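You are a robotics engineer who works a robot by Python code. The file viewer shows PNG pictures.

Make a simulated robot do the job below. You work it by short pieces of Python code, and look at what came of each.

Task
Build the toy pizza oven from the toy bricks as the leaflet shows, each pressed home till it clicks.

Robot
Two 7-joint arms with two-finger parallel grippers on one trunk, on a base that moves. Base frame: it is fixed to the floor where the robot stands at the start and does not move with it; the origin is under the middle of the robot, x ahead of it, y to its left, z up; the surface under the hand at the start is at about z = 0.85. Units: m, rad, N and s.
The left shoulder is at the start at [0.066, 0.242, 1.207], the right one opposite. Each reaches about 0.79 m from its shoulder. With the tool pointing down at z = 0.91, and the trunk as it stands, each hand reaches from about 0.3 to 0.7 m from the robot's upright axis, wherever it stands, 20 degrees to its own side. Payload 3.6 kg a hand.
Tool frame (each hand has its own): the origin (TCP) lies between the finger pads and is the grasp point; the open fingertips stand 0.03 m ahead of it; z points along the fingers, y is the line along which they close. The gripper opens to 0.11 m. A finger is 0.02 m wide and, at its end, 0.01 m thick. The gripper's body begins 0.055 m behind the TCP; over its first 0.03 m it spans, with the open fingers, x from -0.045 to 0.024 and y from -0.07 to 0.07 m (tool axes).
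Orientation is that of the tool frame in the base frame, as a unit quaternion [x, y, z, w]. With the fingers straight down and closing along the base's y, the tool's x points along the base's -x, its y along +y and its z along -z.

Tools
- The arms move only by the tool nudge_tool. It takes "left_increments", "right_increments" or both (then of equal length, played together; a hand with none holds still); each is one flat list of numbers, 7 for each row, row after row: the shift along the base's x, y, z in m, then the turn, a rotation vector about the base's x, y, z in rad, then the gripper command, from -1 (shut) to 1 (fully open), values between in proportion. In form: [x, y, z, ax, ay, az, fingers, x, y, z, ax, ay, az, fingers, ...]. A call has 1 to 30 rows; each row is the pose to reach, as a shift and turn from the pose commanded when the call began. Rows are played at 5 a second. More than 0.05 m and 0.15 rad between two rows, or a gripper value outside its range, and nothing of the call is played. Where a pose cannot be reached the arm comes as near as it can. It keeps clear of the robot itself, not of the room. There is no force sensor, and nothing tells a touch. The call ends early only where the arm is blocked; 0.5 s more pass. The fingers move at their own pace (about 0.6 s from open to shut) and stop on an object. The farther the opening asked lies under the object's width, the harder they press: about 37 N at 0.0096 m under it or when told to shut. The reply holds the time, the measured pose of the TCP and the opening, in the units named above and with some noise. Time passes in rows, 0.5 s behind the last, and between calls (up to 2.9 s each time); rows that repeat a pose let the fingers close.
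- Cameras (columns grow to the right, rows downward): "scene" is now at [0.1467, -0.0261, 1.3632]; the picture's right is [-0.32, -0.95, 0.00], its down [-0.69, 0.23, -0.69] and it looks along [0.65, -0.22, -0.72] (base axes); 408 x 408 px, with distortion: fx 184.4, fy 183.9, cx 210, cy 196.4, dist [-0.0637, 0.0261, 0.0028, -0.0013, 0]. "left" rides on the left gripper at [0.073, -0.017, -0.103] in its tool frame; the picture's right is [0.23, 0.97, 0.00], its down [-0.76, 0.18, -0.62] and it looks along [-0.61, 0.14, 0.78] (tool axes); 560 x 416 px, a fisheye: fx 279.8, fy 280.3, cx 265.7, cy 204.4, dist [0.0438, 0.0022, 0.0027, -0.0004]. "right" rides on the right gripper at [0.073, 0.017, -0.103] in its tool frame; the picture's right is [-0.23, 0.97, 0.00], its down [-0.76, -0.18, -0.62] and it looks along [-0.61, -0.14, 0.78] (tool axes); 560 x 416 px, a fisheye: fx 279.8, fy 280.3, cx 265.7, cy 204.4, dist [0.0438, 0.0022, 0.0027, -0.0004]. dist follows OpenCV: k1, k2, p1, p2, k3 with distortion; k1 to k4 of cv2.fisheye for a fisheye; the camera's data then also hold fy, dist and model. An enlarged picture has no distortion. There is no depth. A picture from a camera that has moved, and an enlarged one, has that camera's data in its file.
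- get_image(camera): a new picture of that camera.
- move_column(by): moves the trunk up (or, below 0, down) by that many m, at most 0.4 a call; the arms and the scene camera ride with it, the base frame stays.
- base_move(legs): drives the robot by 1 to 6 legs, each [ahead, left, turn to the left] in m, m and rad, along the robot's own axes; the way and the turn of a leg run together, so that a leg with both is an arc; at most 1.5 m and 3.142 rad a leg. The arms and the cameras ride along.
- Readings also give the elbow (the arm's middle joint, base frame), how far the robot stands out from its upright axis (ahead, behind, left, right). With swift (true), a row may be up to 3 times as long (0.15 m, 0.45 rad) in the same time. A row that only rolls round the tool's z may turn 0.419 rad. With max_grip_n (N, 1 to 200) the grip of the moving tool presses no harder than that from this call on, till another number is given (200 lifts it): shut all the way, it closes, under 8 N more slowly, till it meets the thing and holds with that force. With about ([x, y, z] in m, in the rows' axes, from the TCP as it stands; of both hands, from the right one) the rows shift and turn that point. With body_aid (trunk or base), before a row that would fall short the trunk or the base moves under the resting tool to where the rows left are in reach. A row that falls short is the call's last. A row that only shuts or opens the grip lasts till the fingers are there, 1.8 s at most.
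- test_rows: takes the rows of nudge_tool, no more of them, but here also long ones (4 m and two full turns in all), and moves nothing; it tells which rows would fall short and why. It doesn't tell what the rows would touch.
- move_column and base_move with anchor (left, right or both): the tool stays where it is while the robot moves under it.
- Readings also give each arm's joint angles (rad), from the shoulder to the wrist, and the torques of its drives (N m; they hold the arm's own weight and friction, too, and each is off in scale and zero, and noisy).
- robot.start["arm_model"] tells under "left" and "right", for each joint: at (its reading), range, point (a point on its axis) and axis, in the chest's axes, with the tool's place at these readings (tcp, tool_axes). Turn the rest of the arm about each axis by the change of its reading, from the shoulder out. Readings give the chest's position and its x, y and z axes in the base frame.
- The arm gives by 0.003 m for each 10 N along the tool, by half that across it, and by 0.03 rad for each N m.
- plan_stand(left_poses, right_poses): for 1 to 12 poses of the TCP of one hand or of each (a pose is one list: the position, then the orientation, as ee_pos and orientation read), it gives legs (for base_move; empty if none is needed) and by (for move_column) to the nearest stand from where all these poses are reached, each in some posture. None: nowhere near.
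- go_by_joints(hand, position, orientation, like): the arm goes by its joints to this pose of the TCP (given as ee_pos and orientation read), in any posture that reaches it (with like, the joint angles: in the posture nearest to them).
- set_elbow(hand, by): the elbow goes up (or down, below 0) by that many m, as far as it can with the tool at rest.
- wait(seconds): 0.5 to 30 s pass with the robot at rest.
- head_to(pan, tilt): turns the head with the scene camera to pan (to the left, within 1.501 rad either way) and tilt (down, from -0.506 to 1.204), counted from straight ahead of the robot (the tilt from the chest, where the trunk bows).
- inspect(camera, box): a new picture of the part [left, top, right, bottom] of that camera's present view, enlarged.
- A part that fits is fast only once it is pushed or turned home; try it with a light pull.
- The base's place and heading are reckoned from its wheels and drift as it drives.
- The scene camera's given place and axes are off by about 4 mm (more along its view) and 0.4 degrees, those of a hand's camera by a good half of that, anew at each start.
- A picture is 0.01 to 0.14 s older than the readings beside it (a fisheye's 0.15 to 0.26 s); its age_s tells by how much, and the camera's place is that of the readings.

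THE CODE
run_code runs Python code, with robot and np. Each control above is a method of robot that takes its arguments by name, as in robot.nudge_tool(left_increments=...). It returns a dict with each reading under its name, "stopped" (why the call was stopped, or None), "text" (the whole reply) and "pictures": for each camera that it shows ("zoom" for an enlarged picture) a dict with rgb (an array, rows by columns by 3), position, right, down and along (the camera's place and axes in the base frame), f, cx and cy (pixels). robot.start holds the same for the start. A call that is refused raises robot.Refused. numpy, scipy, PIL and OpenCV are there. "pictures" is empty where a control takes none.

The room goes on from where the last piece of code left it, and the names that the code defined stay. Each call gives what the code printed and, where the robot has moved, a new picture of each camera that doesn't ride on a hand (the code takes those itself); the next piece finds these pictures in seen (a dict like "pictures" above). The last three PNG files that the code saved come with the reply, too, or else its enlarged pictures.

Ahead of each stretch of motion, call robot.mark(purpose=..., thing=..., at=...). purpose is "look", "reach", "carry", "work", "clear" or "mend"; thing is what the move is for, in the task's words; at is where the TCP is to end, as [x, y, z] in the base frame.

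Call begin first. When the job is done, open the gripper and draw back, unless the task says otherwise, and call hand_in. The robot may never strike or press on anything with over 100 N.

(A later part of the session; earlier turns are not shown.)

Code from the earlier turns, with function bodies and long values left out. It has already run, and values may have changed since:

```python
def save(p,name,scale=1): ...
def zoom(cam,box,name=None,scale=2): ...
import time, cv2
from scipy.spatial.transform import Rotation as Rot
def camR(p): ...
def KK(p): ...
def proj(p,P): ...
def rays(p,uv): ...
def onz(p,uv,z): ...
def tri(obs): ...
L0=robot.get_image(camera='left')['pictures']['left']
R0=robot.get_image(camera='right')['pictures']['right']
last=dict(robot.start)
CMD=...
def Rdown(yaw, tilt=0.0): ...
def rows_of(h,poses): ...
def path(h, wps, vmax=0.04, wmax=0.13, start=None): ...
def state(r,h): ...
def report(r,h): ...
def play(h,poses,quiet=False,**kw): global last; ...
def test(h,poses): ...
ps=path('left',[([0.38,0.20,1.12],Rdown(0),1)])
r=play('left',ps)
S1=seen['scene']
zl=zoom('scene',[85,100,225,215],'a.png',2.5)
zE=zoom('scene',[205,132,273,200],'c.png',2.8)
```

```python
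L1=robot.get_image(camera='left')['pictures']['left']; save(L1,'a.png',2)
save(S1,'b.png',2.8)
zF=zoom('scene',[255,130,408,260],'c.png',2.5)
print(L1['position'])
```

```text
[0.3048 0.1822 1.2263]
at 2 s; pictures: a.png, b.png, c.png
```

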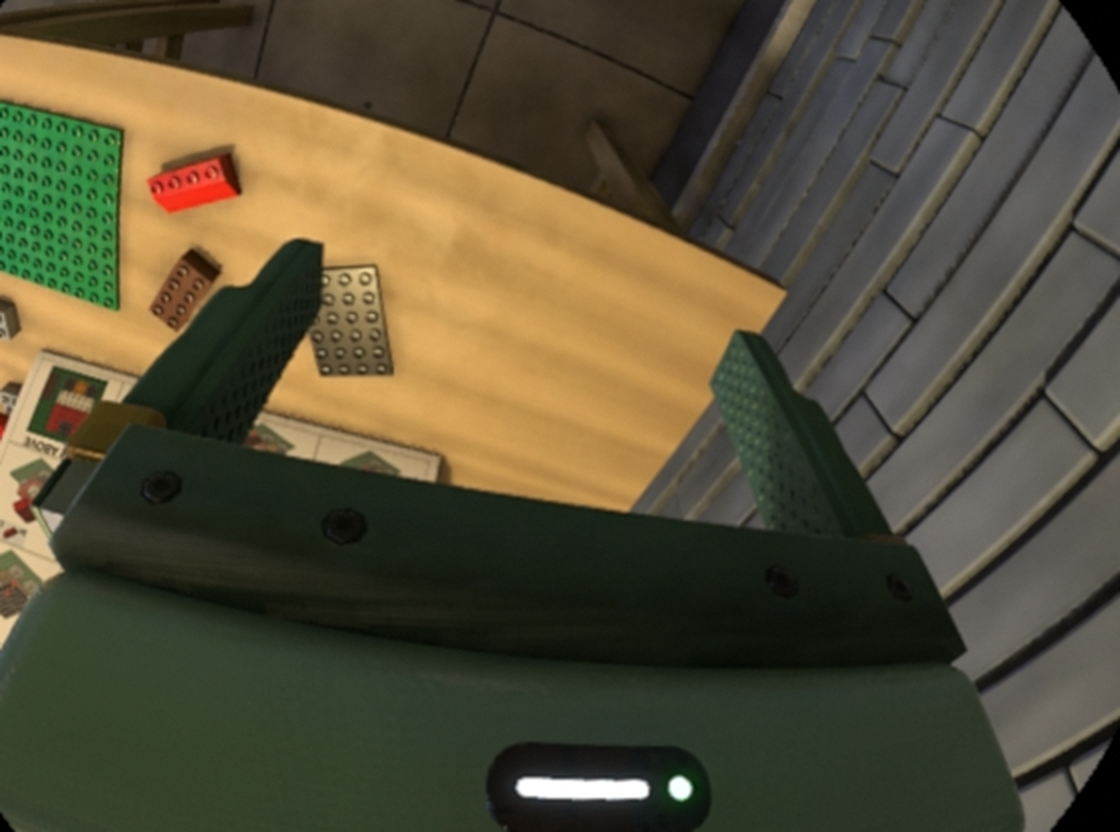

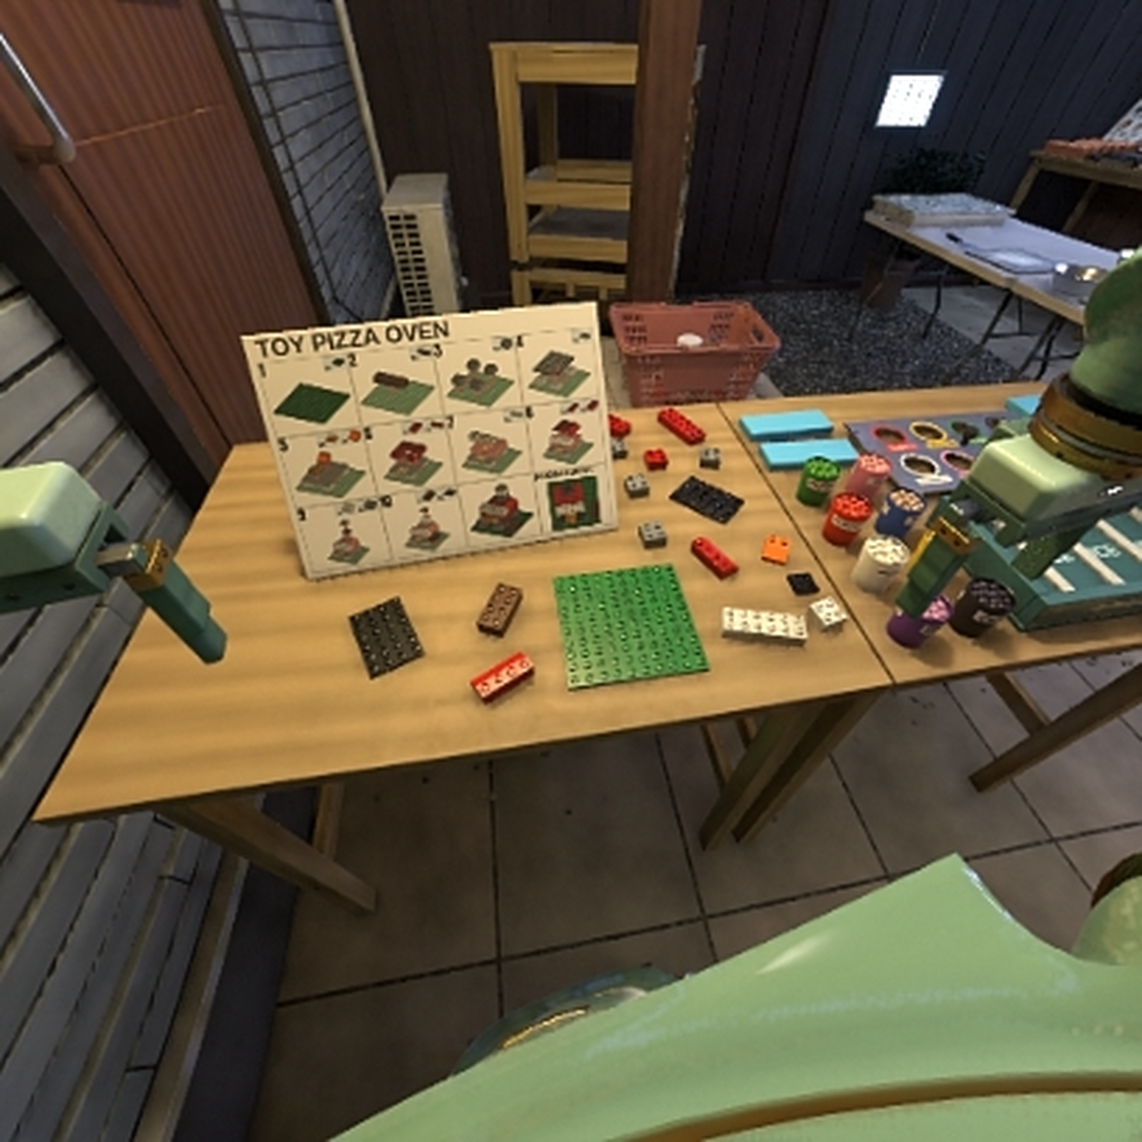

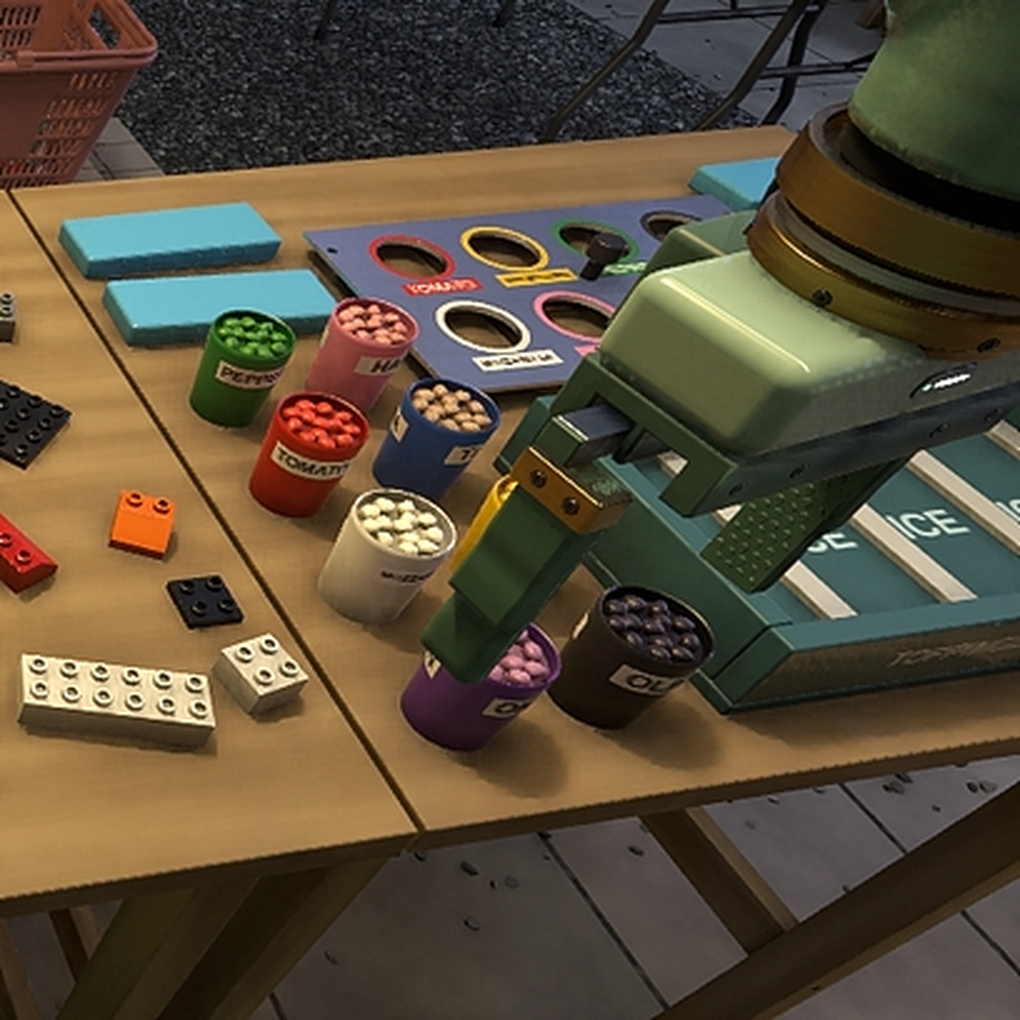

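```python
from scipy.optimize import least_squares
def sc(uv,s): return (np.array(uv,float)+0.5)/s-0.5
c=sc([[196,873],[988,742],[933,160],[11,239]],2.5)  # BL BR TR TL
def leaf(x):
    o=np.array([x[0],x[1],0.856]); yaw,lean,W,H=x[2:]
    u=np.array([np.sin(yaw),-np.cos(yaw),0]); f=np.array([np.cos(yaw),np.sin(yaw),0]); v=f*np.sin(lean)+np.array([0,0,1])*np.cos(lean)
    return np.array([o,o+W*u,o+W*u+H*v,o+H*v])
s=least_squares(lambda x:(proj(zl,leaf(x))-c).ravel(),[0.68,0.19,-0.1,0.3,0.42,0.3]); print(s.x,s.fun); LEAF=leaf(s.x); print(LEAF)
for n,uv in dict(red24=[245,310],g1=[250,455],red26=[640,320],red22=[487,515],g2=[813,505],g3=[373,672],g4=[470,962],blk=[790,780]).items():
    print(n,onz(zE,sc([uv],2.8),0.873))
print(onz(zE,sc([[200,257],[845,207],[1140,670]],2.8),0.85))
for h in ('right','left'):
  for P in ([0.48,-0.19,0.90],[0.85,-0.3,0.885],[0.92,-0.15,0.885],[0.57,0.1,0.885]):
    print(h,P,robot.plan_stand(**{h+'_poses':[P+list(Rdown(0).as_quat())]})['text'])
```

```text
[ 0.6716  0.1839 -0.0983  0.5201  0.42    0.3   ] [ 0.0783 -0.6338  0.4526  0.6059 -0.3591 -0.5574 -0.1025  0.5718]
[[ 0.6716  0.1839  0.856 ]
 [ 0.6303 -0.2341  0.856 ]
 [ 0.7787 -0.2488  1.1163]
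 [ 0.8199  0.1692  1.1163]]
red24 [[ 0.8711 -0.3189  0.873 ]]
g1 [[ 0.8021 -0.2944  0.873 ]]
red26 [[ 0.8293 -0.4267  0.873 ]]
red22 [[ 0.7555 -0.3454  0.873 ]]
g2 [[ 0.7314 -0.4314  0.873 ]]
g3 [[ 0.7028 -0.2905  0.873 ]]
g4 [[ 0.597  -0.2713  0.873 ]]
blk [[ 0.6311 -0.3718  0.873 ]]
[[ 0.9381 -0.3299  0.85  ]
 [ 0.9002 -0.5368  0.85  ]
 [ 0.6642 -0.498   0.85  ]]
right [0.48, -0.19, 0.9] legs: []
by: 0.0
right [0.85, -0.3, 0.885] legs: [[0.225, 0.0, 0.0], [0.0, 0.0, 0.524]]
by: 0.0
right [0.92, -0.15, 0.885] legs: [[0.225, 0.0, 0.0], [0.0, 0.0, 1.047]]
by: 0.0
right [0.57, 0.1, 0.885] legs: [[0.075, 0.075, 0.0]]
by: -0.1
left [0.48, -0.19, 0.9] legs: [[0.075, -0.075, 0.0]]
by: -0.1
left [0.85, -0.3, 0.885] legs: [[0.15, -0.15, 0.0], [0.0, 0.0, -1.047]]
by: -0.1
left [0.92, -0.15, 0.885] legs: [[0.225, -0.15, 0.0], [0.0, 0.0, -1.047]]
by: 0.0
left [0.57, 0.1, 0.885] legs: [[0.075, 0.0, 0.0]]
by: 0.0
at 2 s; pictures: scene
```

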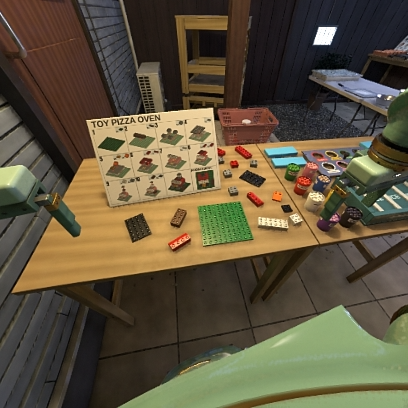

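```python
for h in ('right',):
  for P in ([0.75,-0.3,0.885],[0.8,-0.3,0.885],[0.83,-0.43,0.885],[0.9,-0.3,0.885],[0.95,-0.3,0.885],[1.0,-0.3,0.885],[1.1,-0.3,0.885],[1.3,-0.2,0.885]):
    print(h,P,robot.plan_stand(**{h+'_poses':[P+list(Rdown(0).as_quat())]})['text'].replace('\n',' '))
q=list(Rdown(0).as_quat())
print(robot.plan_stand(right_poses=[[0.87,-0.32,0.885]+q,[0.48,-0.19,0.90]+q,[0.4,-0.4,0.885]+q])['text'])
for P in ([0.7,-0.3,0.885],[0.75,-0.3,0.885],[0.8,-0.3,0.885],[0.87,-0.3,0.885]):
    print(P,test('right',[(np.array(P),Rdown(0),1)]))
zG=zoom('scene',[110,250,330,408],'a.png',2.5)
```

```text
right [0.75, -0.3, 0.885] legs: [[0.225, 0.0, 0.0]] by: 0.0
right [0.8, -0.3, 0.885] legs: [[0.3, 0.075, 0.0]] by: 0.0
right [0.83, -0.43, 0.885] legs: [[0.225, -0.075, 0.0], [0.0, 0.0, 0.524]] by: 0.0
right [0.9, -0.3, 0.885] legs: [[0.225, -0.075, 0.0], [0.0, 0.0, 1.047]] by: 0.0
right [0.95, -0.3, 0.885] legs: [[0.225, -0.15, 0.0], [0.0, 0.0, 1.047]] by: 0.0
right [1.0, -0.3, 0.885] legs: [[0.225, -0.15, 0.0], [0.0, 0.0, 1.047]] by: 0.0
right [1.1, -0.3, 0.885] legs: None by: None
right [1.3, -0.2, 0.885] legs: None by: None
legs: [[0.225, -0.075, 0.0], [0.0, 0.0, 0.524]]
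by: 0.1
[0.7, -0.3, 0.885] right hand would fall short: row 1 (row 1: joint 1, 7 at its end (1 is at the shoulder); short by 0.163 m and 0.0 rad; the last pose is in reach with the trunk moved by -0.1 m; with body_aid the robot looks for a place from which the rows are in reach)
[0.75, -0.3, 0.885] right hand would fall short: row 1 (row 1: joint 7 at its end (1 is at the shoulder); short by 0.231 m and 0.0 rad; the last pose is in reach with the trunk moved by -0.25 m; with body_aid the robot looks for a place from which the rows are in reach)
[0.8, -0.3, 0.885] right hand would fall short: row 1 (row 1: joint 7 at its end (1 is at the shoulder); short by 0.294 m and 0.017 rad; no clear posture reaches the last pose from here; it does with the base 0.1 m ahead and 0.0 to the left and the trunk moved by -0.3; with body_aid the robot looks for a place from which the rows are in reach)
[0.87, -0.3, 0.885] right hand would fall short: row 1 (row 1: joint 7 at its end (1 is at the shoulder); short by 0.379 m and 0.0 rad; no clear posture reaches the last pose from here; it does with the base 0.2 m ahead and 0.0 to the left and the trunk moved by -0.15; with body_aid the robot looks for a place from which the rows are in reach)
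at 2 s; pictures: scene, a.png
```

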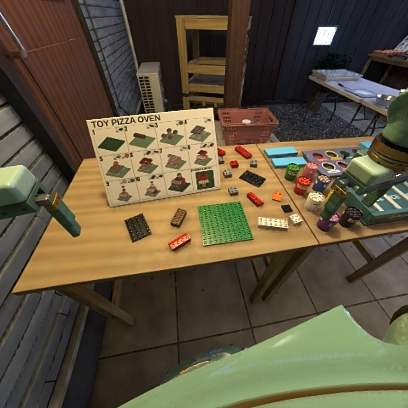

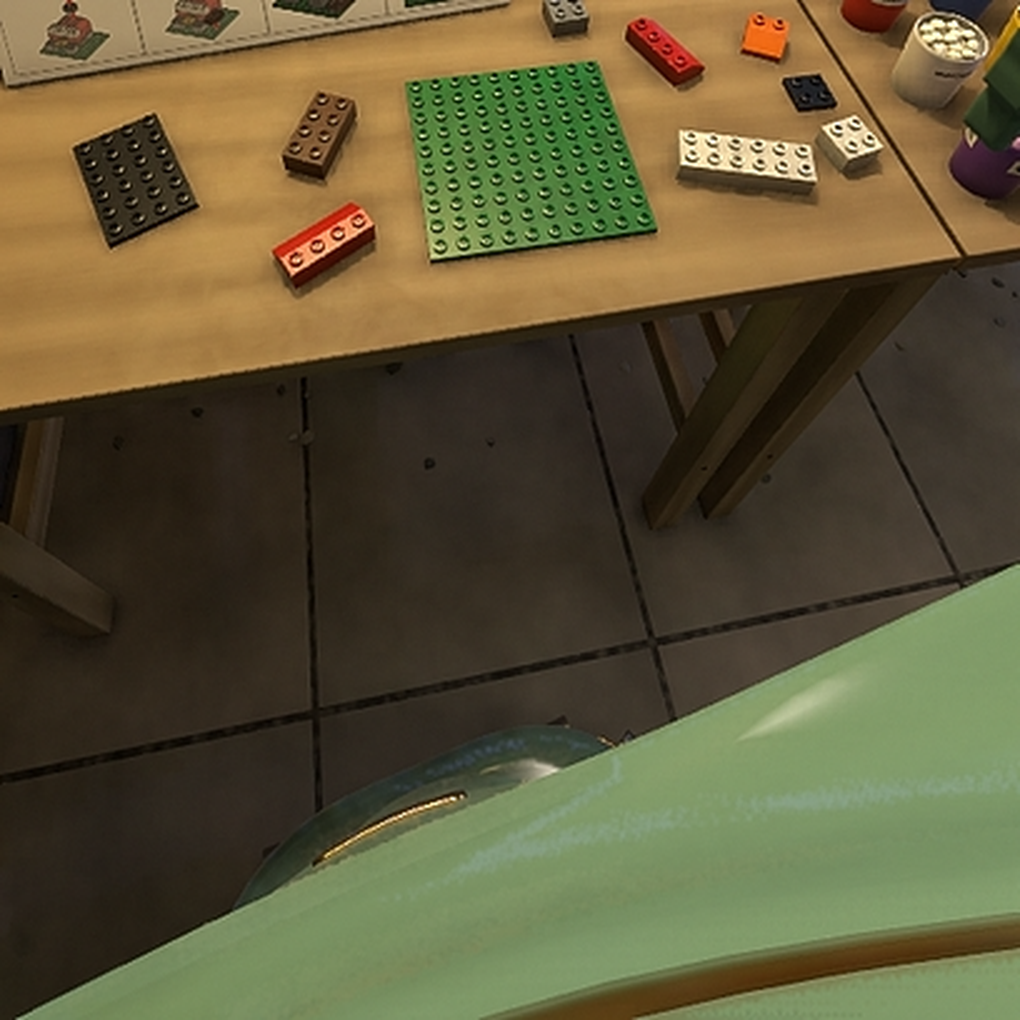

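```python
E0=np.array([0.303,-0.435]);E1=np.array([0.4446,0.4205]); ed=(E1-E0)/np.linalg.norm(E1-E0); en=np.array([ed[1],-ed[0]]); print(en)
for h in ('right','left'):
  for P in ([0.85,-0.15,0.885],[0.9,-0.15,0.885],[0.9,0,0.885],[0.95,0,0.885],[1.0,0,0.885],[1.05,0,0.885],[0.9,0.2,0.885],[1.0,0.2,0.885],[1.05,-0.2,0.885]):
    r=robot.plan_stand(**{h+'_poses':[P+list(Rdown(0).as_quat())]})
    d=None if not r['legs'] else round(float((E0-np.array(r['legs'][0][:2])-[0.003,0.001])@en),3)
    print(h,P,r['text'].replace('\n',' '),d)
for z in (0,0.2,0.3,0.5,0.7,0.85): print(z,onz(zG,sc([[540,725],[240,905],[400,775],[660,525],[105,630]],2.5),z)[:,:2].ravel())
AM=robot.start['arm_model']
def fk(h,q,full=False):
    m=AM[h]; T=np.eye(4); pts=[]
    for i in range(7):
        a=np.array(m['axis'][i]); a=a/np.linalg.norm(a); p=np.array(m['point'][i])
        pts.append(T[:3,:3]@p+T[:3,3])
        Rm=Rot.from_rotvec(a*(q[i]-m['at'][i])).as_matrix(); Ti=np.eye(4); Ti[:3,:3]=Rm; Ti[:3,3]=p-Rm@p; T=T@Ti
    P=T[:3,:3]@np.array(m['tcp'])+T[:3,3]; Rm=T[:3,:3]@np.array(m['tool_axes']).T
    return (P,Rm,np.array(pts)) if full else (P,Rm)
def chest(r): return np.array(r['chest position']),np.array(r['chest axes']).T
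cp,cR=chest(last)
for h in ('left','right'):
    P,Rm,pts=fk(h,last[h+'_joint angles'],True); print(cp+cR@P,last[h+'_ee_pos'],Rot.from_matrix(cR@Rm).as_quat()); print(cp+pts@cR.T)
```

```text
[ 0.9866 -0.1633]
right [0.85, -0.15, 0.885] legs: [[0.225, 0.0, 0.0], [0.0, 0.0, 0.524]] by: 0.0 0.145
right [0.9, -0.15, 0.885] legs: [[0.225, 0.0, 0.0], [0.0, 0.0, 1.047]] by: 0.0 0.145
right [0.9, 0, 0.885] legs: [[0.225, 0.0, 0.0], [0.0, 0.0, 1.047]] by: 0.0 0.145
right [0.95, 0, 0.885] legs: [[0.3, 0.075, 0.0], [0.0, 0.0, 1.047]] by: 0.1 0.083
right [1.0, 0, 0.885] legs: [[0.3, 0.075, 0.0], [0.0, 0.0, 1.047]] by: 0.1 0.083
right [1.05, 0, 0.885] legs: [[0.3, 0.075, 0.0], [0.0, 0.0, 1.047]] by: 0.1 0.083
right [0.9, 0.2, 0.885] legs: [[0.225, 0.15, 0.0], [0.0, 0.0, 1.047]] by: 0.0 0.17
right [1.0, 0.2, 0.885] legs: [[0.225, 0.225, 0.0], [0.0, 0.0, 1.047]] by: -0.1 0.182
right [1.05, -0.2, 0.885] legs: None by: None None
left [0.85, -0.15, 0.885] legs: [[0.15, 0.0, 0.0], [0.0, 0.0, -1.047]] by: -0.1 0.219
left [0.9, -0.15, 0.885] legs: [[0.225, -0.075, 0.0], [0.0, 0.0, -1.047]] by: 0.0 0.133
left [0.9, 0, 0.885] legs: [[0.225, 0.0, 0.0], [0.0, 0.0, -1.047]] by: 0.0 0.145
left [0.95, 0, 0.885] legs: [[0.225, -0.075, 0.0], [0.0, 0.0, -1.047]] by: 0.0 0.133
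left [1.0, 0, 0.885] legs: [[0.3, 0.075, 0.0], [0.0, 0.0, -1.571]] by: 0.1 0.083
left [1.05, 0, 0.885] legs: [[0.3, 0.075, 0.0], [0.0, 0.0, -1.571]] by: 0.1 0.083
left [0.9, 0.2, 0.885] legs: [[0.3, 0.0, 0.0], [0.0, 0.0, -0.262]] by: 0.0 0.071
left [1.0, 0.2, 0.885] legs: [[0.225, 0.225, 0.0], [0.0, 0.0, -1.047]] by: -0.1 0.182
left [1.05, -0.2, 0.885] legs: None by: None None
0 [ 0.2016 -0.1497  0.1638  0.2346  0.2125  0.0319  0.3544 -0.4013  0.4811  0.3711]
0.2 [ 0.1935 -0.1316  0.1613  0.1964  0.2028  0.0234  0.324  -0.3462  0.4321  0.3128]
0.3 [ 0.1895 -0.1225  0.16    0.1772  0.198   0.0191  0.3087 -0.3187  0.4075  0.2837]
0.5 [ 0.1815 -0.1044  0.1576  0.139   0.1884  0.0106  0.2783 -0.2637  0.3585  0.2254]
0.7 [ 0.1734 -0.0862  0.1551  0.1007  0.1787  0.0021  0.2478 -0.2086  0.3094  0.1671]
0.85 [ 0.1674 -0.0726  0.1532  0.0721  0.1715 -0.0043  0.225  -0.1673  0.2727  0.1234]
[0.3794 0.2004 1.1227] [0.3792, 0.2007, 1.123] [ 0.0004  1.      0.0004 -0.0011]
[[0.0668 0.1735 1.2073]
 [0.0668 0.2415 1.2073]
 [0.1194 0.3141 1.234 ]
 [0.2644 0.4655 1.3021]
 [0.3189 0.3863 1.3124]
 [0.3798 0.2002 1.3126]
 [0.3797 0.2002 1.2577]]
[ 0.2841 -0.3806  1.096 ] [0.2836, -0.3808, 1.094] [0.0002 1.     0.0005 0.0006]
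[[ 0.0668 -0.1739  1.2073]
 [ 0.0668 -0.2419  1.2073]
 [ 0.0495 -0.3188  1.2579]
 [ 0.0381 -0.5033  1.3777]
 [ 0.1288 -0.4776  1.3564]
 [ 0.2838 -0.3808  1.286 ]
 [ 0.2839 -0.3807  1.2309]]
at 2 s; pictures: scene
```

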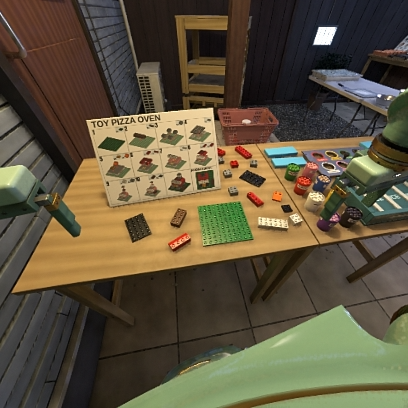

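```python
LO=np.array(AM['right']['range'])[:,0]; HI=np.array(AM['right']['range'])[:,1]
def jac(h,q):
    m=AM[h]; T=np.eye(4); pts=[];ax=[]
    for i in range(7):
        a=np.array(m['axis'][i]); a=a/np.linalg.norm(a); p=np.array(m['point'][i])
        pts.append(T[:3,:3]@p+T[:3,3]); ax.append(T[:3,:3]@a)
        Rm=cv2.Rodrigues(a*(q[i]-m['at'][i]))[0]; Ti=np.eye(4); Ti[:3,:3]=Rm; Ti[:3,3]=p-Rm@p; T=T@Ti
    P=T[:3,:3]@np.array(m['tcp'])+T[:3,3]; Rm=T[:3,:3]@np.array(m['tool_axes']).T
    pts=np.array(pts);ax=np.array(ax)
    return P,Rm,np.r_[np.cross(ax,P-pts).T,ax.T],pts
def ik(h,P,R,q0,ch,it=80,null=0.0):
    cp,cR=ch; Pt=cR.T@(np.array(P)-cp); Rt=cR.T@R.as_matrix(); q=np.array(q0,float)
    for k in range(it):
        p,Rm,J,pts=jac(h,q); e=np.r_[Pt-p,0.2*Rot.from_matrix(Rt@Rm.T).as_rotvec()]; J=J.copy(); J[3:]*=0.2
        if np.linalg.norm(e)<1e-4: break
        W=np.ones(7)
        for _ in range(3):
            Jw=J*W; dq=W*(Jw.T@np.linalg.solve(Jw@Jw.T+1e-4*np.eye(6),e))
            bad=((q<=LO+1e-6)&(dq<0))|((q>=HI-1e-6)&(dq>0))
            if not bad.any(): break
            W[bad]=0
        n=np.abs(dq).max()
        if n>0.3: dq*=0.3/n
        q=np.clip(q+dq,LO,HI)
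    return q,np.linalg.norm(e),cp+pts@cR.T
def chest_at(x,y,th,dz=0):
    Rz=Rot.from_rotvec([0,0,th]).as_matrix()
    return np.array([x,y,0])+Rz@np.array([0.0445,0,1.2096+dz]),Rz@Rot.from_rotvec([0,0.1287,0]).as_matrix()
def follow(h,poses,q0,ch,show=True):
    q=np.array(q0)
    for p,R,g in poses:
        q,e,pts=ik(h,p,R,q,ch)
        if show: print(np.round(p,3),np.round(q,2),round(e,4),'elbow',np.round(pts[3],2))
    return q
def campose(h,p,R):
    s=1 if h=='left' else -1
    base=L0 if h=='left' else R0
    return base
def Rtool(az,pitch):
    # fingers point to azimuth az, pitch below the horizontal, camera on top
    return Rdown(az+np.pi,-(np.pi/2-pitch))
print(Rtool(0,0.3).as_matrix())
ch=chest_at(0.19,-0.03,0)
st=dict(p=CMD['right']['p']+[0.187,-0.031,0],R=CMD['right']['R'],g=1)
ps=path('right',[([0.6,-0.42,1.09],Rdown(-1.2,0),1),([0.76,-0.40,1.06],Rtool(1.1,0.7),1)],start=st)
q=follow('right',ps,last['right_joint angles'],ch)
```

```text
[[ 0.2955 -0.      0.9553]
 [-0.     -1.     -0.    ]
 [ 0.9553  0.     -0.2955]]
[ 0.484 -0.413  1.094] [ 0.39  2.16 -0.27  2.37 -1.54  1.42 -2.87] 0.0 elbow [ 0.24 -0.54  1.38]
[ 0.497 -0.414  1.093] [ 0.32  2.15 -0.21  2.33 -1.54  1.43 -2.75] 0.0 elbow [ 0.25 -0.54  1.37]
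[ 0.509 -0.414  1.093] [ 0.24  2.14 -0.15  2.29 -1.54  1.43 -2.63] 0.0 elbow [ 0.26 -0.54  1.37]
[ 0.522 -0.415  1.092] [ 0.17  2.14 -0.09  2.24 -1.54  1.43 -2.52] 0.0 elbow [ 0.28 -0.54  1.37]
[ 0.535 -0.416  1.092] [ 0.1   2.14 -0.03  2.2  -1.53  1.42 -2.41] 0.0 elbow [ 0.29 -0.53  1.37]
[ 0.548 -0.417  1.092] [ 0.03  2.15  0.02  2.15 -1.52  1.42 -2.3 ] 0.0 elbow [ 0.3  -0.53  1.38]
[ 0.561 -0.418  1.091] [-0.04  2.16  0.07  2.11 -1.5   1.41 -2.19] 0.0 elbow [ 0.31 -0.53  1.38]
[ 0.574 -0.418  1.091] [-0.1   2.18  0.11  2.06 -1.48  1.4  -2.08] 0.0 elbow [ 0.32 -0.53  1.38]
[ 0.587 -0.419  1.09 ] [-0.16  2.2   0.15  2.01 -1.46  1.39 -1.98] 0.0 elbow [ 0.33 -0.52  1.38]
[ 0.6  -0.42  1.09] [-0.22  2.22  0.19  1.96 -1.44  1.38 -1.88] 0.0 elbow [ 0.35 -0.52  1.38]
[ 0.616 -0.418  1.087] [-0.28  2.19  0.23  1.88 -1.37  1.37 -1.87] 0.0 elbow [ 0.35 -0.52  1.37]
[ 0.632 -0.416  1.084] [-0.35  2.16  0.29  1.8  -1.3   1.35 -1.86] 0.0 elbow [ 0.36 -0.53  1.36]
[ 0.648 -0.414  1.081] [-0.42  2.14  0.34  1.73 -1.23  1.33 -1.85] 0.0 elbow [ 0.37 -0.53  1.34]
[ 0.664 -0.412  1.078] [-0.49  2.12  0.39  1.66 -1.15  1.3  -1.83] 0.0 elbow [ 0.38 -0.53  1.33]
[ 0.68  -0.41   1.075] [-0.57  2.11  0.45  1.59 -1.06  1.27 -1.82] 0.0 elbow [ 0.38 -0.53  1.32]
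[ 0.696 -0.408  1.072] [-0.65  2.1   0.5   1.53 -0.98  1.24 -1.8 ] 0.0 elbow [ 0.39 -0.53  1.31]
[ 0.712 -0.406  1.069] [-0.72  2.09  0.56  1.47 -0.88  1.2  -1.79] 0.0 elbow [ 0.4  -0.53  1.3 ]
[ 0.728 -0.404  1.066] [-0.8   2.09  0.61  1.41 -0.78  1.16 -1.78] 0.0 elbow [ 0.4  -0.53  1.29]
[ 0.744 -0.402  1.063] [-0.88  2.09  0.67  1.36 -0.68  1.12 -1.77] 0.0 elbow [ 0.41 -0.53  1.28]
[ 0.76 -0.4   1.06] [-0.97  2.09  0.73  1.31 -0.57  1.07 -1.76] 0.0 elbow [ 0.42 -0.53  1.27]
at 2 s; pictures: none, as the robot has not moved
```

```python
def resync(r,hs=('left','right')):
    global last; last=r
    for h in hs:
        p,R,w=state(r,h); CMD[h].update(p=p,R=R)
robot.mark(purpose='reach',thing='far toy bricks',at=[0.464,-0.43,1.094])
r=robot.base_move(legs=[[0.18,-0.05,0.0]]); print(r['text']); resync(r)
ps=path('right',[([0.6,-0.43,1.09],Rdown(-1.2,0),1),([0.76,-0.41,1.06],Rtool(1.15,0.65),1)])
print(test('right',ps))
```

```text
t: 4.9
left_ee_pos: [0.5629, 0.1506, 1.124]
left_orientation: [-0.001, 1.0, 0.0, 0.0]
left_gripper_width: 0.1098
left_joint angles: [2.169, 0.887, -1.74, 2.164, -1.833, 1.915, -2.506]
left_joint torques: [9.17, -1.56, 6.04, -2.63, 0.1, -0.16, 0.02]
left_elbow: [0.4446, 0.4164, 1.3013]
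right_ee_pos: [0.4656, -0.4299, 1.0953]
right_orientation: [0.0, 1.0, 0.0, 0.0]
right_gripper_width: 0.1102
right_joint angles: [0.454, 2.178, -0.316, 2.412, -1.525, 1.422, -2.99]
right_joint torques: [3.47, 6.16, 4.05, -1.52, -0.1, -0.01, 0.06]
right_elbow: [0.2208, -0.5544, 1.3767]
trunk travel left (down, up): [-0.323, 0.44]
robot x, y, heading: [0.1828, -0.0501, -0.002]
stands out: [0.437, 0.326, 0.532, 0.581]
chest position: [0.2284, -0.0497, 1.2095]
chest axes: [[0.9918, 0.0009, -0.1277], [-0.0009, 1.0, -0.0002], [0.1277, 0.0003, 0.9918]]
head pan, tilt: [-0.325, 0.81]
every row is in reach
at 5 s; pictures: scene
```

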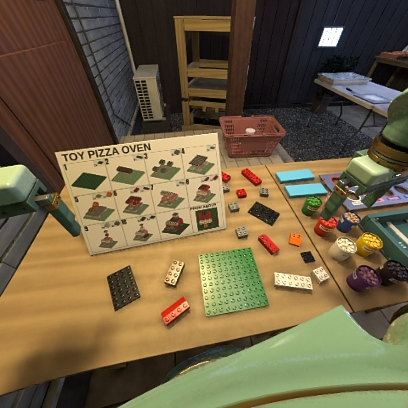

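```python
S2=seen['scene']
Z2={}
for k,b in dict(plate=[195,243,273,321],far=[212,160,280,228],mid=[245,198,313,266],near=[268,240,336,308],left1=[95,255,163,323],left2=[145,255,213,323],l1=[58,148,126,216],l2=[118,140,186,208],l3=[160,140,228,208],l4=[70,188,138,256],l5=[118,182,186,250],l6=[160,175,228,243]).items():
    Z2[k]=zoom('scene',b)
robot.mark(purpose='look',thing='toy bricks behind the leaflet',at=[0.76,-0.41,1.06])
r=play('right',ps); print(r['right_joint angles'],r['right_elbow'])
R1=robot.get_image(camera='right')['pictures']['right']; save(R1,'a.png',2)
```

```text
right t 9.5 pos [ 0.7603 -0.4106  1.059 ] err mm [ 0.3 -0.6 -1. ] rot err [ 0.0003  0.0043 -0.0048] w 0.1102 stopped None
[-1.011, 2.124, 0.745, 1.262, -0.501, 1.129, -1.862] [0.4235, -0.5479, 1.2627]
at 9 s; pictures: scene, a.png
```

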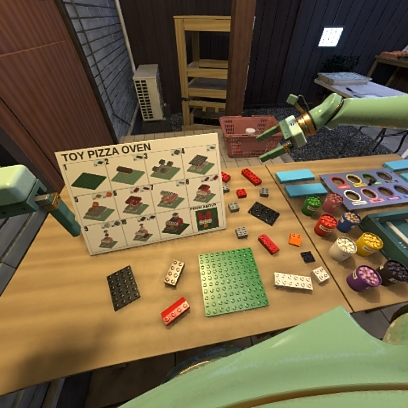

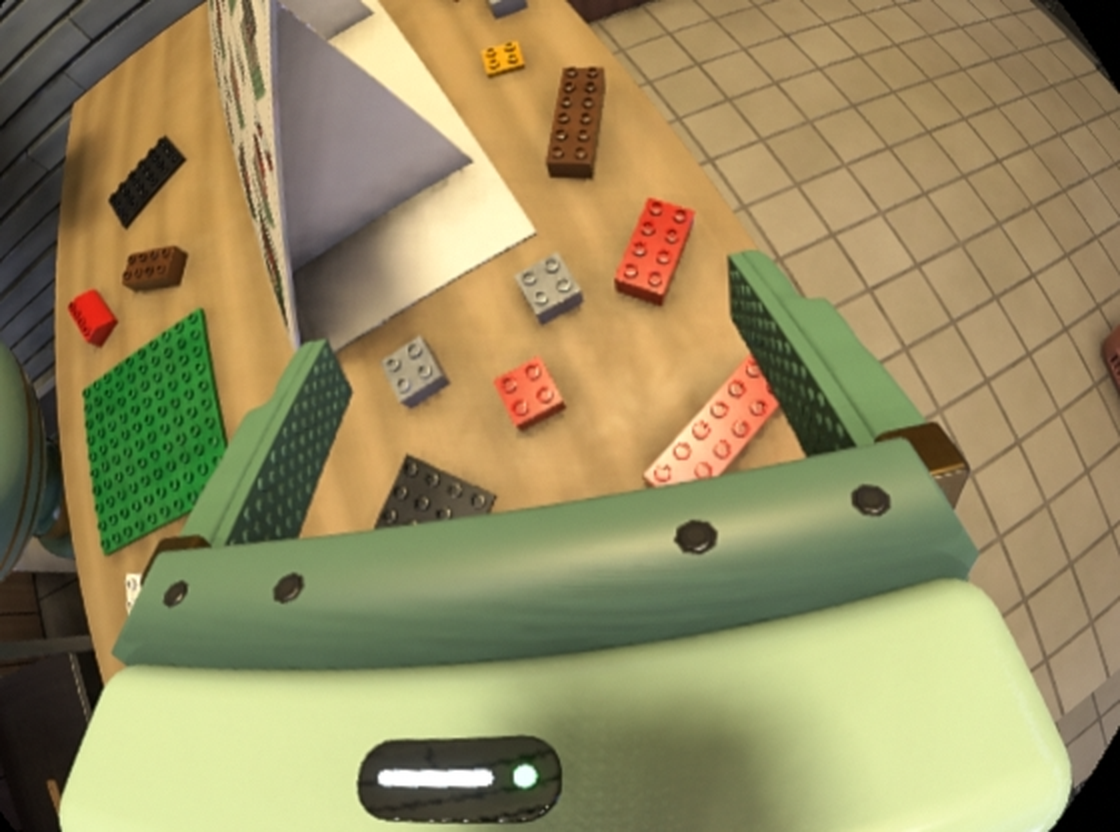

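```python
for n,uv,z in [('brown26',[578,115],0.873),('yellow',[503,56],0.86),('grey',[505,3],0.865),('red24',[655,245],0.873),('g1',[547,283],0.873),('stand1',[536,234],0.853),('stand2',[335,348],0.853),('rib',[472,160],0.853),('edge1',[605,50],0.85),('edge2',[745,235],0.85)]:
    print(n,onz(R1,sc([uv],2),z))
ZR1={k:zoom('right',b) for k,b in dict(a=[225,0,319,94],b=[250,85,360,195],c=[175,155,295,275]).items()}
robot.mark(purpose='look',thing='toy bricks behind the leaflet',at=[0.78,-0.39,1.08])
ps=path('right',[([0.78,-0.39,1.08],Rtool(1.2,0.27),1)])
print(test('right',ps))
r=play('right',ps)
R2=robot.get_image(camera='right')['pictures']['right']; save(R2,'a.png',2)
z=zoom('right',[200,20,320,140],'b.png',2); ZR2a=z
```

```text
brown26 [[ 0.8944 -0.1957  0.873 ]]
yellow [[ 0.8927 -0.0862  0.86  ]]
grey [[ 0.9306 -0.0284  0.865 ]]
red24 [[ 0.8708 -0.3144  0.873 ]]
g1 [[ 0.8022 -0.2961  0.873 ]]
stand1 [[ 0.8194 -0.2499  0.853 ]]
stand2 [[ 0.6591 -0.2332  0.853 ]]
rib [[ 0.817  -0.1627  0.853 ]]
edge1 [[ 0.9653 -0.1286  0.85  ]]
edge2 [[ 0.9334 -0.333   0.85  ]]
every row is in reach
right t 10.6 pos [ 0.7797 -0.3908  1.0801] err mm [-0.3 -0.8  0.1] rot err [ 0.0006  0.0002 -0.0007] w 0.1102 stopped None
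at 11 s; pictures: scene, a.png, b.png
```

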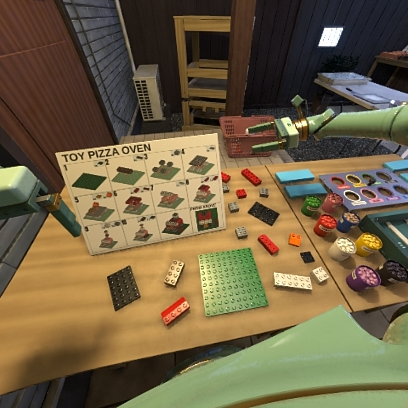

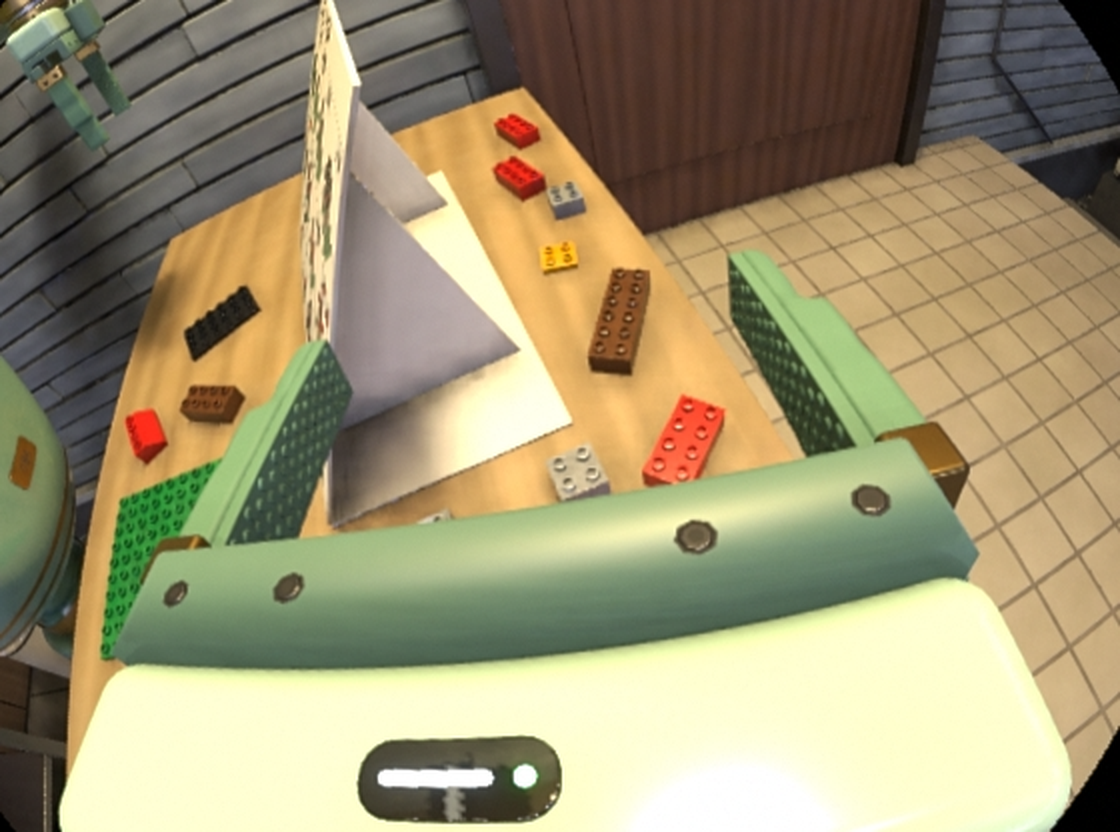

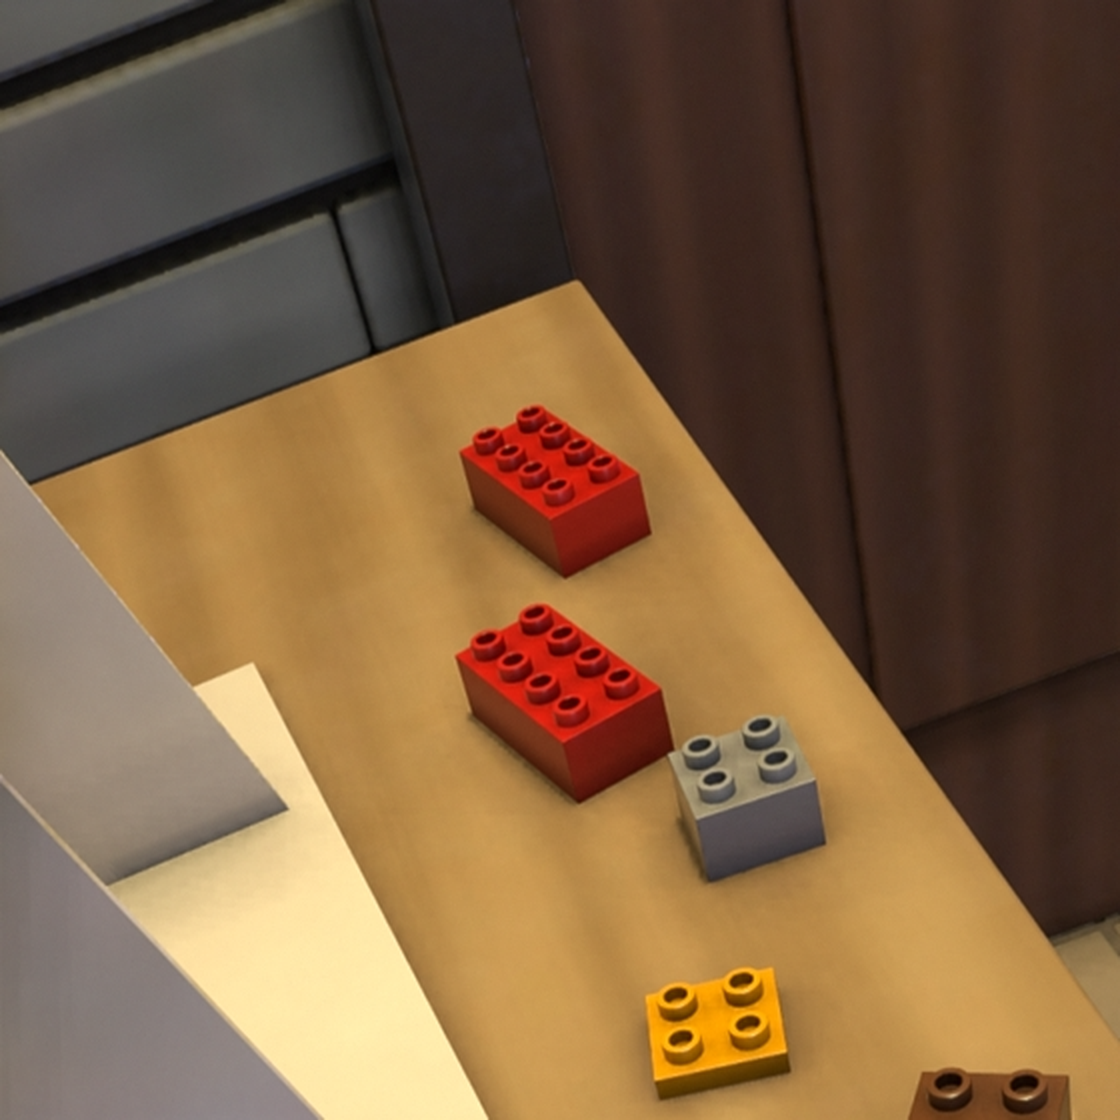

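```python
for n,uv,z in [('brown26',[620,315],0.873),('yellow',[559,254],0.86),('grey',[565,192],0.873),('redA',[520,170],0.873),('redB',[517,124],0.873),('stand3',[443,172],0.853),('rib2',[445,203],0.853),('corner',[522,88],0.85),('corner0',[171,240],0.85)]:
    print(n,onz(R2,sc([uv],2),z))
print('floor',onz(R2,sc([[645,236],[915,165],[975,137],[1090,200]],2),0))
print('wall dir',rays(R2,sc([[400,120]],2)))
print('belly',tri([(R1,sc([40,450],2)),(R2,sc([70,480],2))]), rays(R2,sc([[72,480],[75,560],[22,462]],2)),R2['position'])
ZR2={k:zoom('right',b) for k,b in dict(a=[225,40,319,134],b=[255,110,349,204],c=[265,170,370,275]).items()}
z=zoom('right',[0,150,150,380],'a.png',2)
S3=seen['scene']
z=zoom('scene',[130,60,408,200],'b.png',2.5)
```

```text
brown26 [[ 0.8928 -0.1977  0.873 ]]
yellow [[ 0.8933 -0.0869  0.86  ]]
grey [[ 0.9373 -0.0186  0.873 ]]
redA [[0.9204 0.0561 0.873 ]]
redB [[0.9647 0.166  0.873 ]]
stand3 [[0.8566 0.1647 0.853 ]]
rib2 [[0.836  0.0922 0.853 ]]
corner [[1.0373 0.3271 0.85  ]]
corner0 [[0.4389 0.4186 0.85  ]]
floor [[1.5116 0.8525 0.    ]
 [2.6591 0.6264 0.    ]
 [3.1379 0.6341 0.    ]
 [3.217  0.078  0.    ]]
wall dir [[ 0.0943  0.9321 -0.3497]]
belly (array([ 0.6907, -0.3944,  1.125 ]), [np.float64(0.0027346282932343225), np.float64(0.0027346282932340545)]) [[-0.626   0.634  -0.4541]
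 [-0.6732  0.5347 -0.5108]
 [-0.6656  0.6426 -0.3794]] [ 0.7676 -0.4699  1.1769]
at 11 s; pictures: a.png, b.png
```

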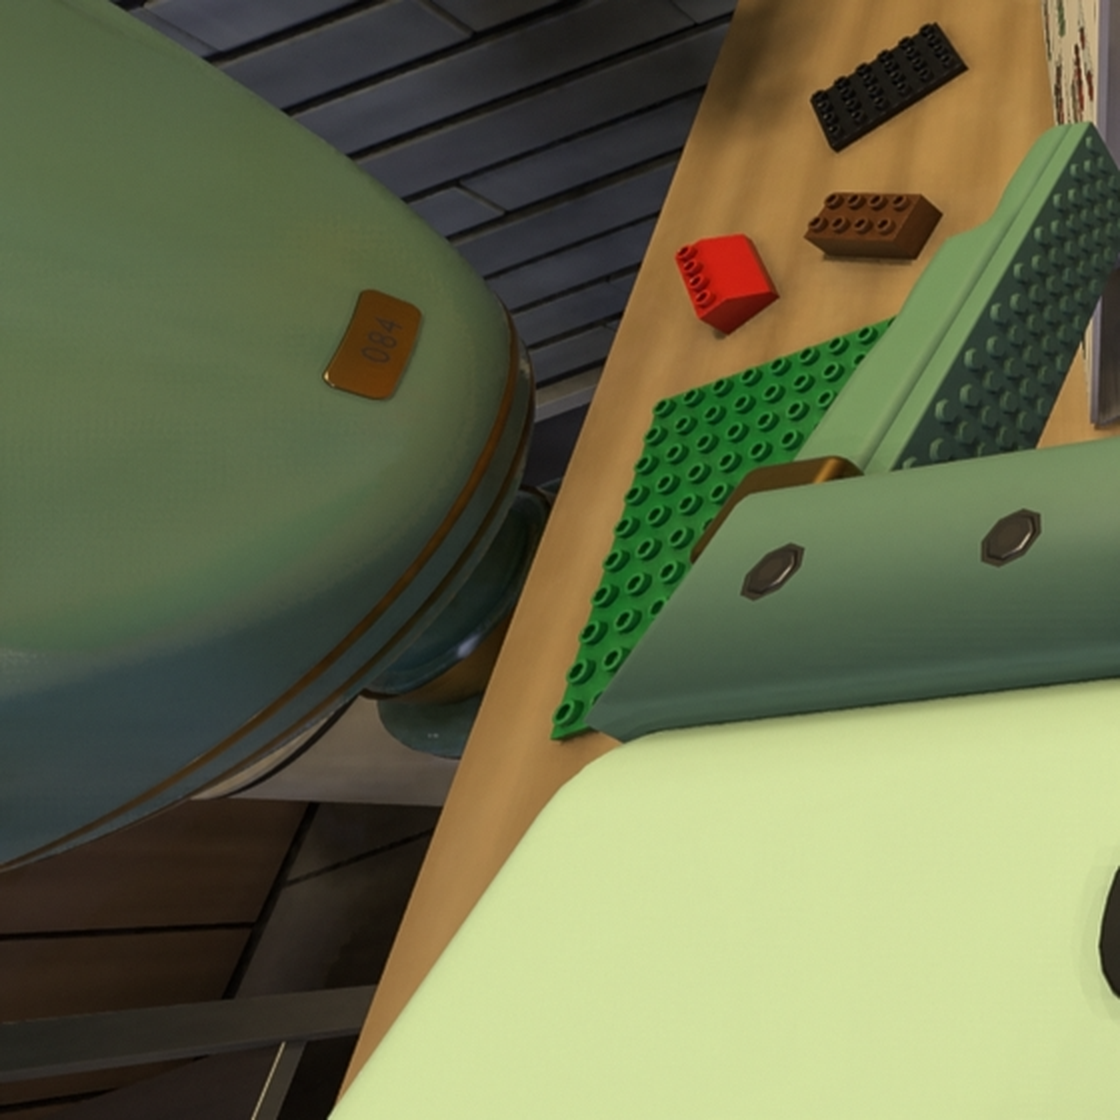

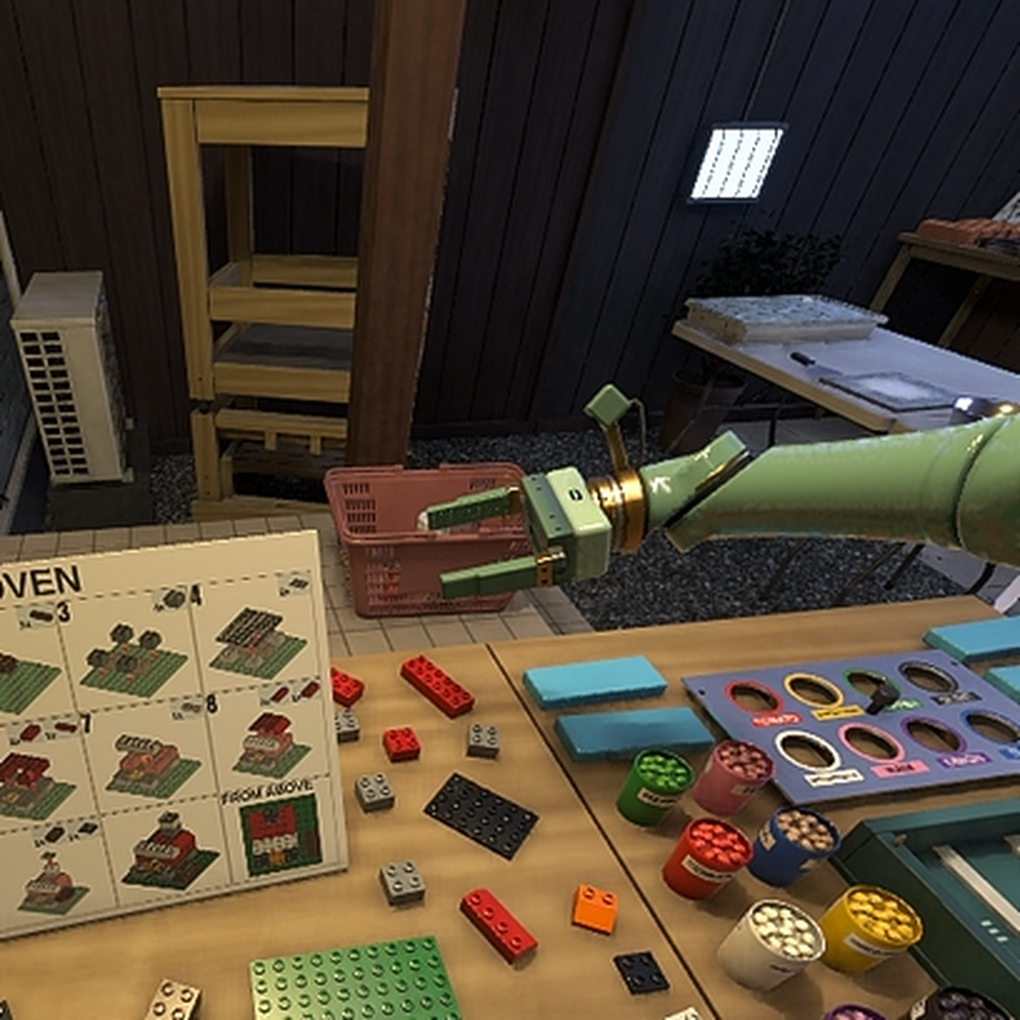

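```python
zb=zoom('right',[0,150,150,380])
def ony(p,uv,y):
    d=rays(p,uv); o=np.array(p['position']); return o+d*((y-o[1])/d[:,1])[:,None]
print('plate',ony(zb,sc([[373,345]],2),-0.05))
ring=[[510,320],[513,360],[503,410],[480,470],[440,540],[380,620],[300,695],[200,770],[100,825],[10,860]]
for y in (-0.05,): print(ony(zb,sc(ring,2),y))
for z in (0.86,0.88,0.90,0.92): print(z,(onz(zb,sc(ring,2),z)[:,:2]-[0.183,-0.05]).round(3).tolist())
low=[[537,400],[520,480],[480,560],[420,640],[360,700],[280,770],[195,797]]
for z in (0.84,0.86,0.88): print('low',z,(onz(zb,sc(low,2),z)[:,:2]-[0.183,-0.05]).round(3).tolist())
print('knee',ony(zb,sc([[545,500],[500,620],[400,695],[385,720],[450,755]],2),-0.05))
z=zoom('right',[0,210,60,350],'a.png',2)
z=zoom('right',[0,0,94,94],'b.png',2)
```

```text
plate [[ 0.3318 -0.05    0.9271]]
[[ 0.3781 -0.05    0.9076]
 [ 0.3562 -0.05    0.8859]
 [ 0.3232 -0.05    0.8605]
 [ 0.2775 -0.05    0.8308]
 [ 0.2164 -0.05    0.7974]
 [ 0.1371 -0.05    0.7609]
 [ 0.0533 -0.05    0.7334]
 [-0.0368 -0.05    0.7131]
 [-0.1053 -0.05    0.7095]
 [-0.1484 -0.05    0.7183]]
0.86 [[0.126, 0.074], [0.137, 0.037], [0.139, 0.001], [0.136, -0.035], [0.124, -0.069], [0.104, -0.1], [0.074, -0.12], [0.035, -0.133], [-0.007, -0.135], [-0.048, -0.13]]
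0.88 [[0.155, 0.043], [0.165, 0.009], [0.168, -0.026], [0.164, -0.06], [0.153, -0.091], [0.135, -0.12], [0.106, -0.139], [0.07, -0.151], [0.03, -0.153], [-0.008, -0.148]]
0.9 [[0.184, 0.012], [0.193, -0.02], [0.196, -0.052], [0.193, -0.084], [0.182, -0.114], [0.165, -0.14], [0.139, -0.158], [0.104, -0.169], [0.068, -0.171], [0.032, -0.166]]
0.92 [[0.213, -0.019], [0.221, -0.049], [0.224, -0.079], [0.221, -0.108], [0.211, -0.136], [0.195, -0.161], [0.171, -0.177], [0.139, -0.187], [0.105, -0.189], [0.071, -0.185]]
low 0.84 [[0.133, 0.022], [0.135, -0.033], [0.123, -0.074], [0.101, -0.104], [0.078, -0.121], [0.046, -0.137], [0.004, -0.128]]
low 0.86 [[0.159, -0.004], [0.162, -0.056], [0.151, -0.094], [0.13, -0.123], [0.108, -0.139], [0.078, -0.154], [0.038, -0.146]]
low 0.88 [[0.186, -0.031], [0.188, -0.079], [0.178, -0.115], [0.159, -0.142], [0.138, -0.157], [0.11, -0.171], [0.073, -0.163]]
knee [[ 0.2709 -0.05    0.7888]
 [ 0.1587 -0.05    0.7114]
 [ 0.066  -0.05    0.6898]
 [ 0.0366 -0.05    0.6736]
 [ 0.0022 -0.05    0.6032]]
at 11 s; pictures: a.png, b.png
```

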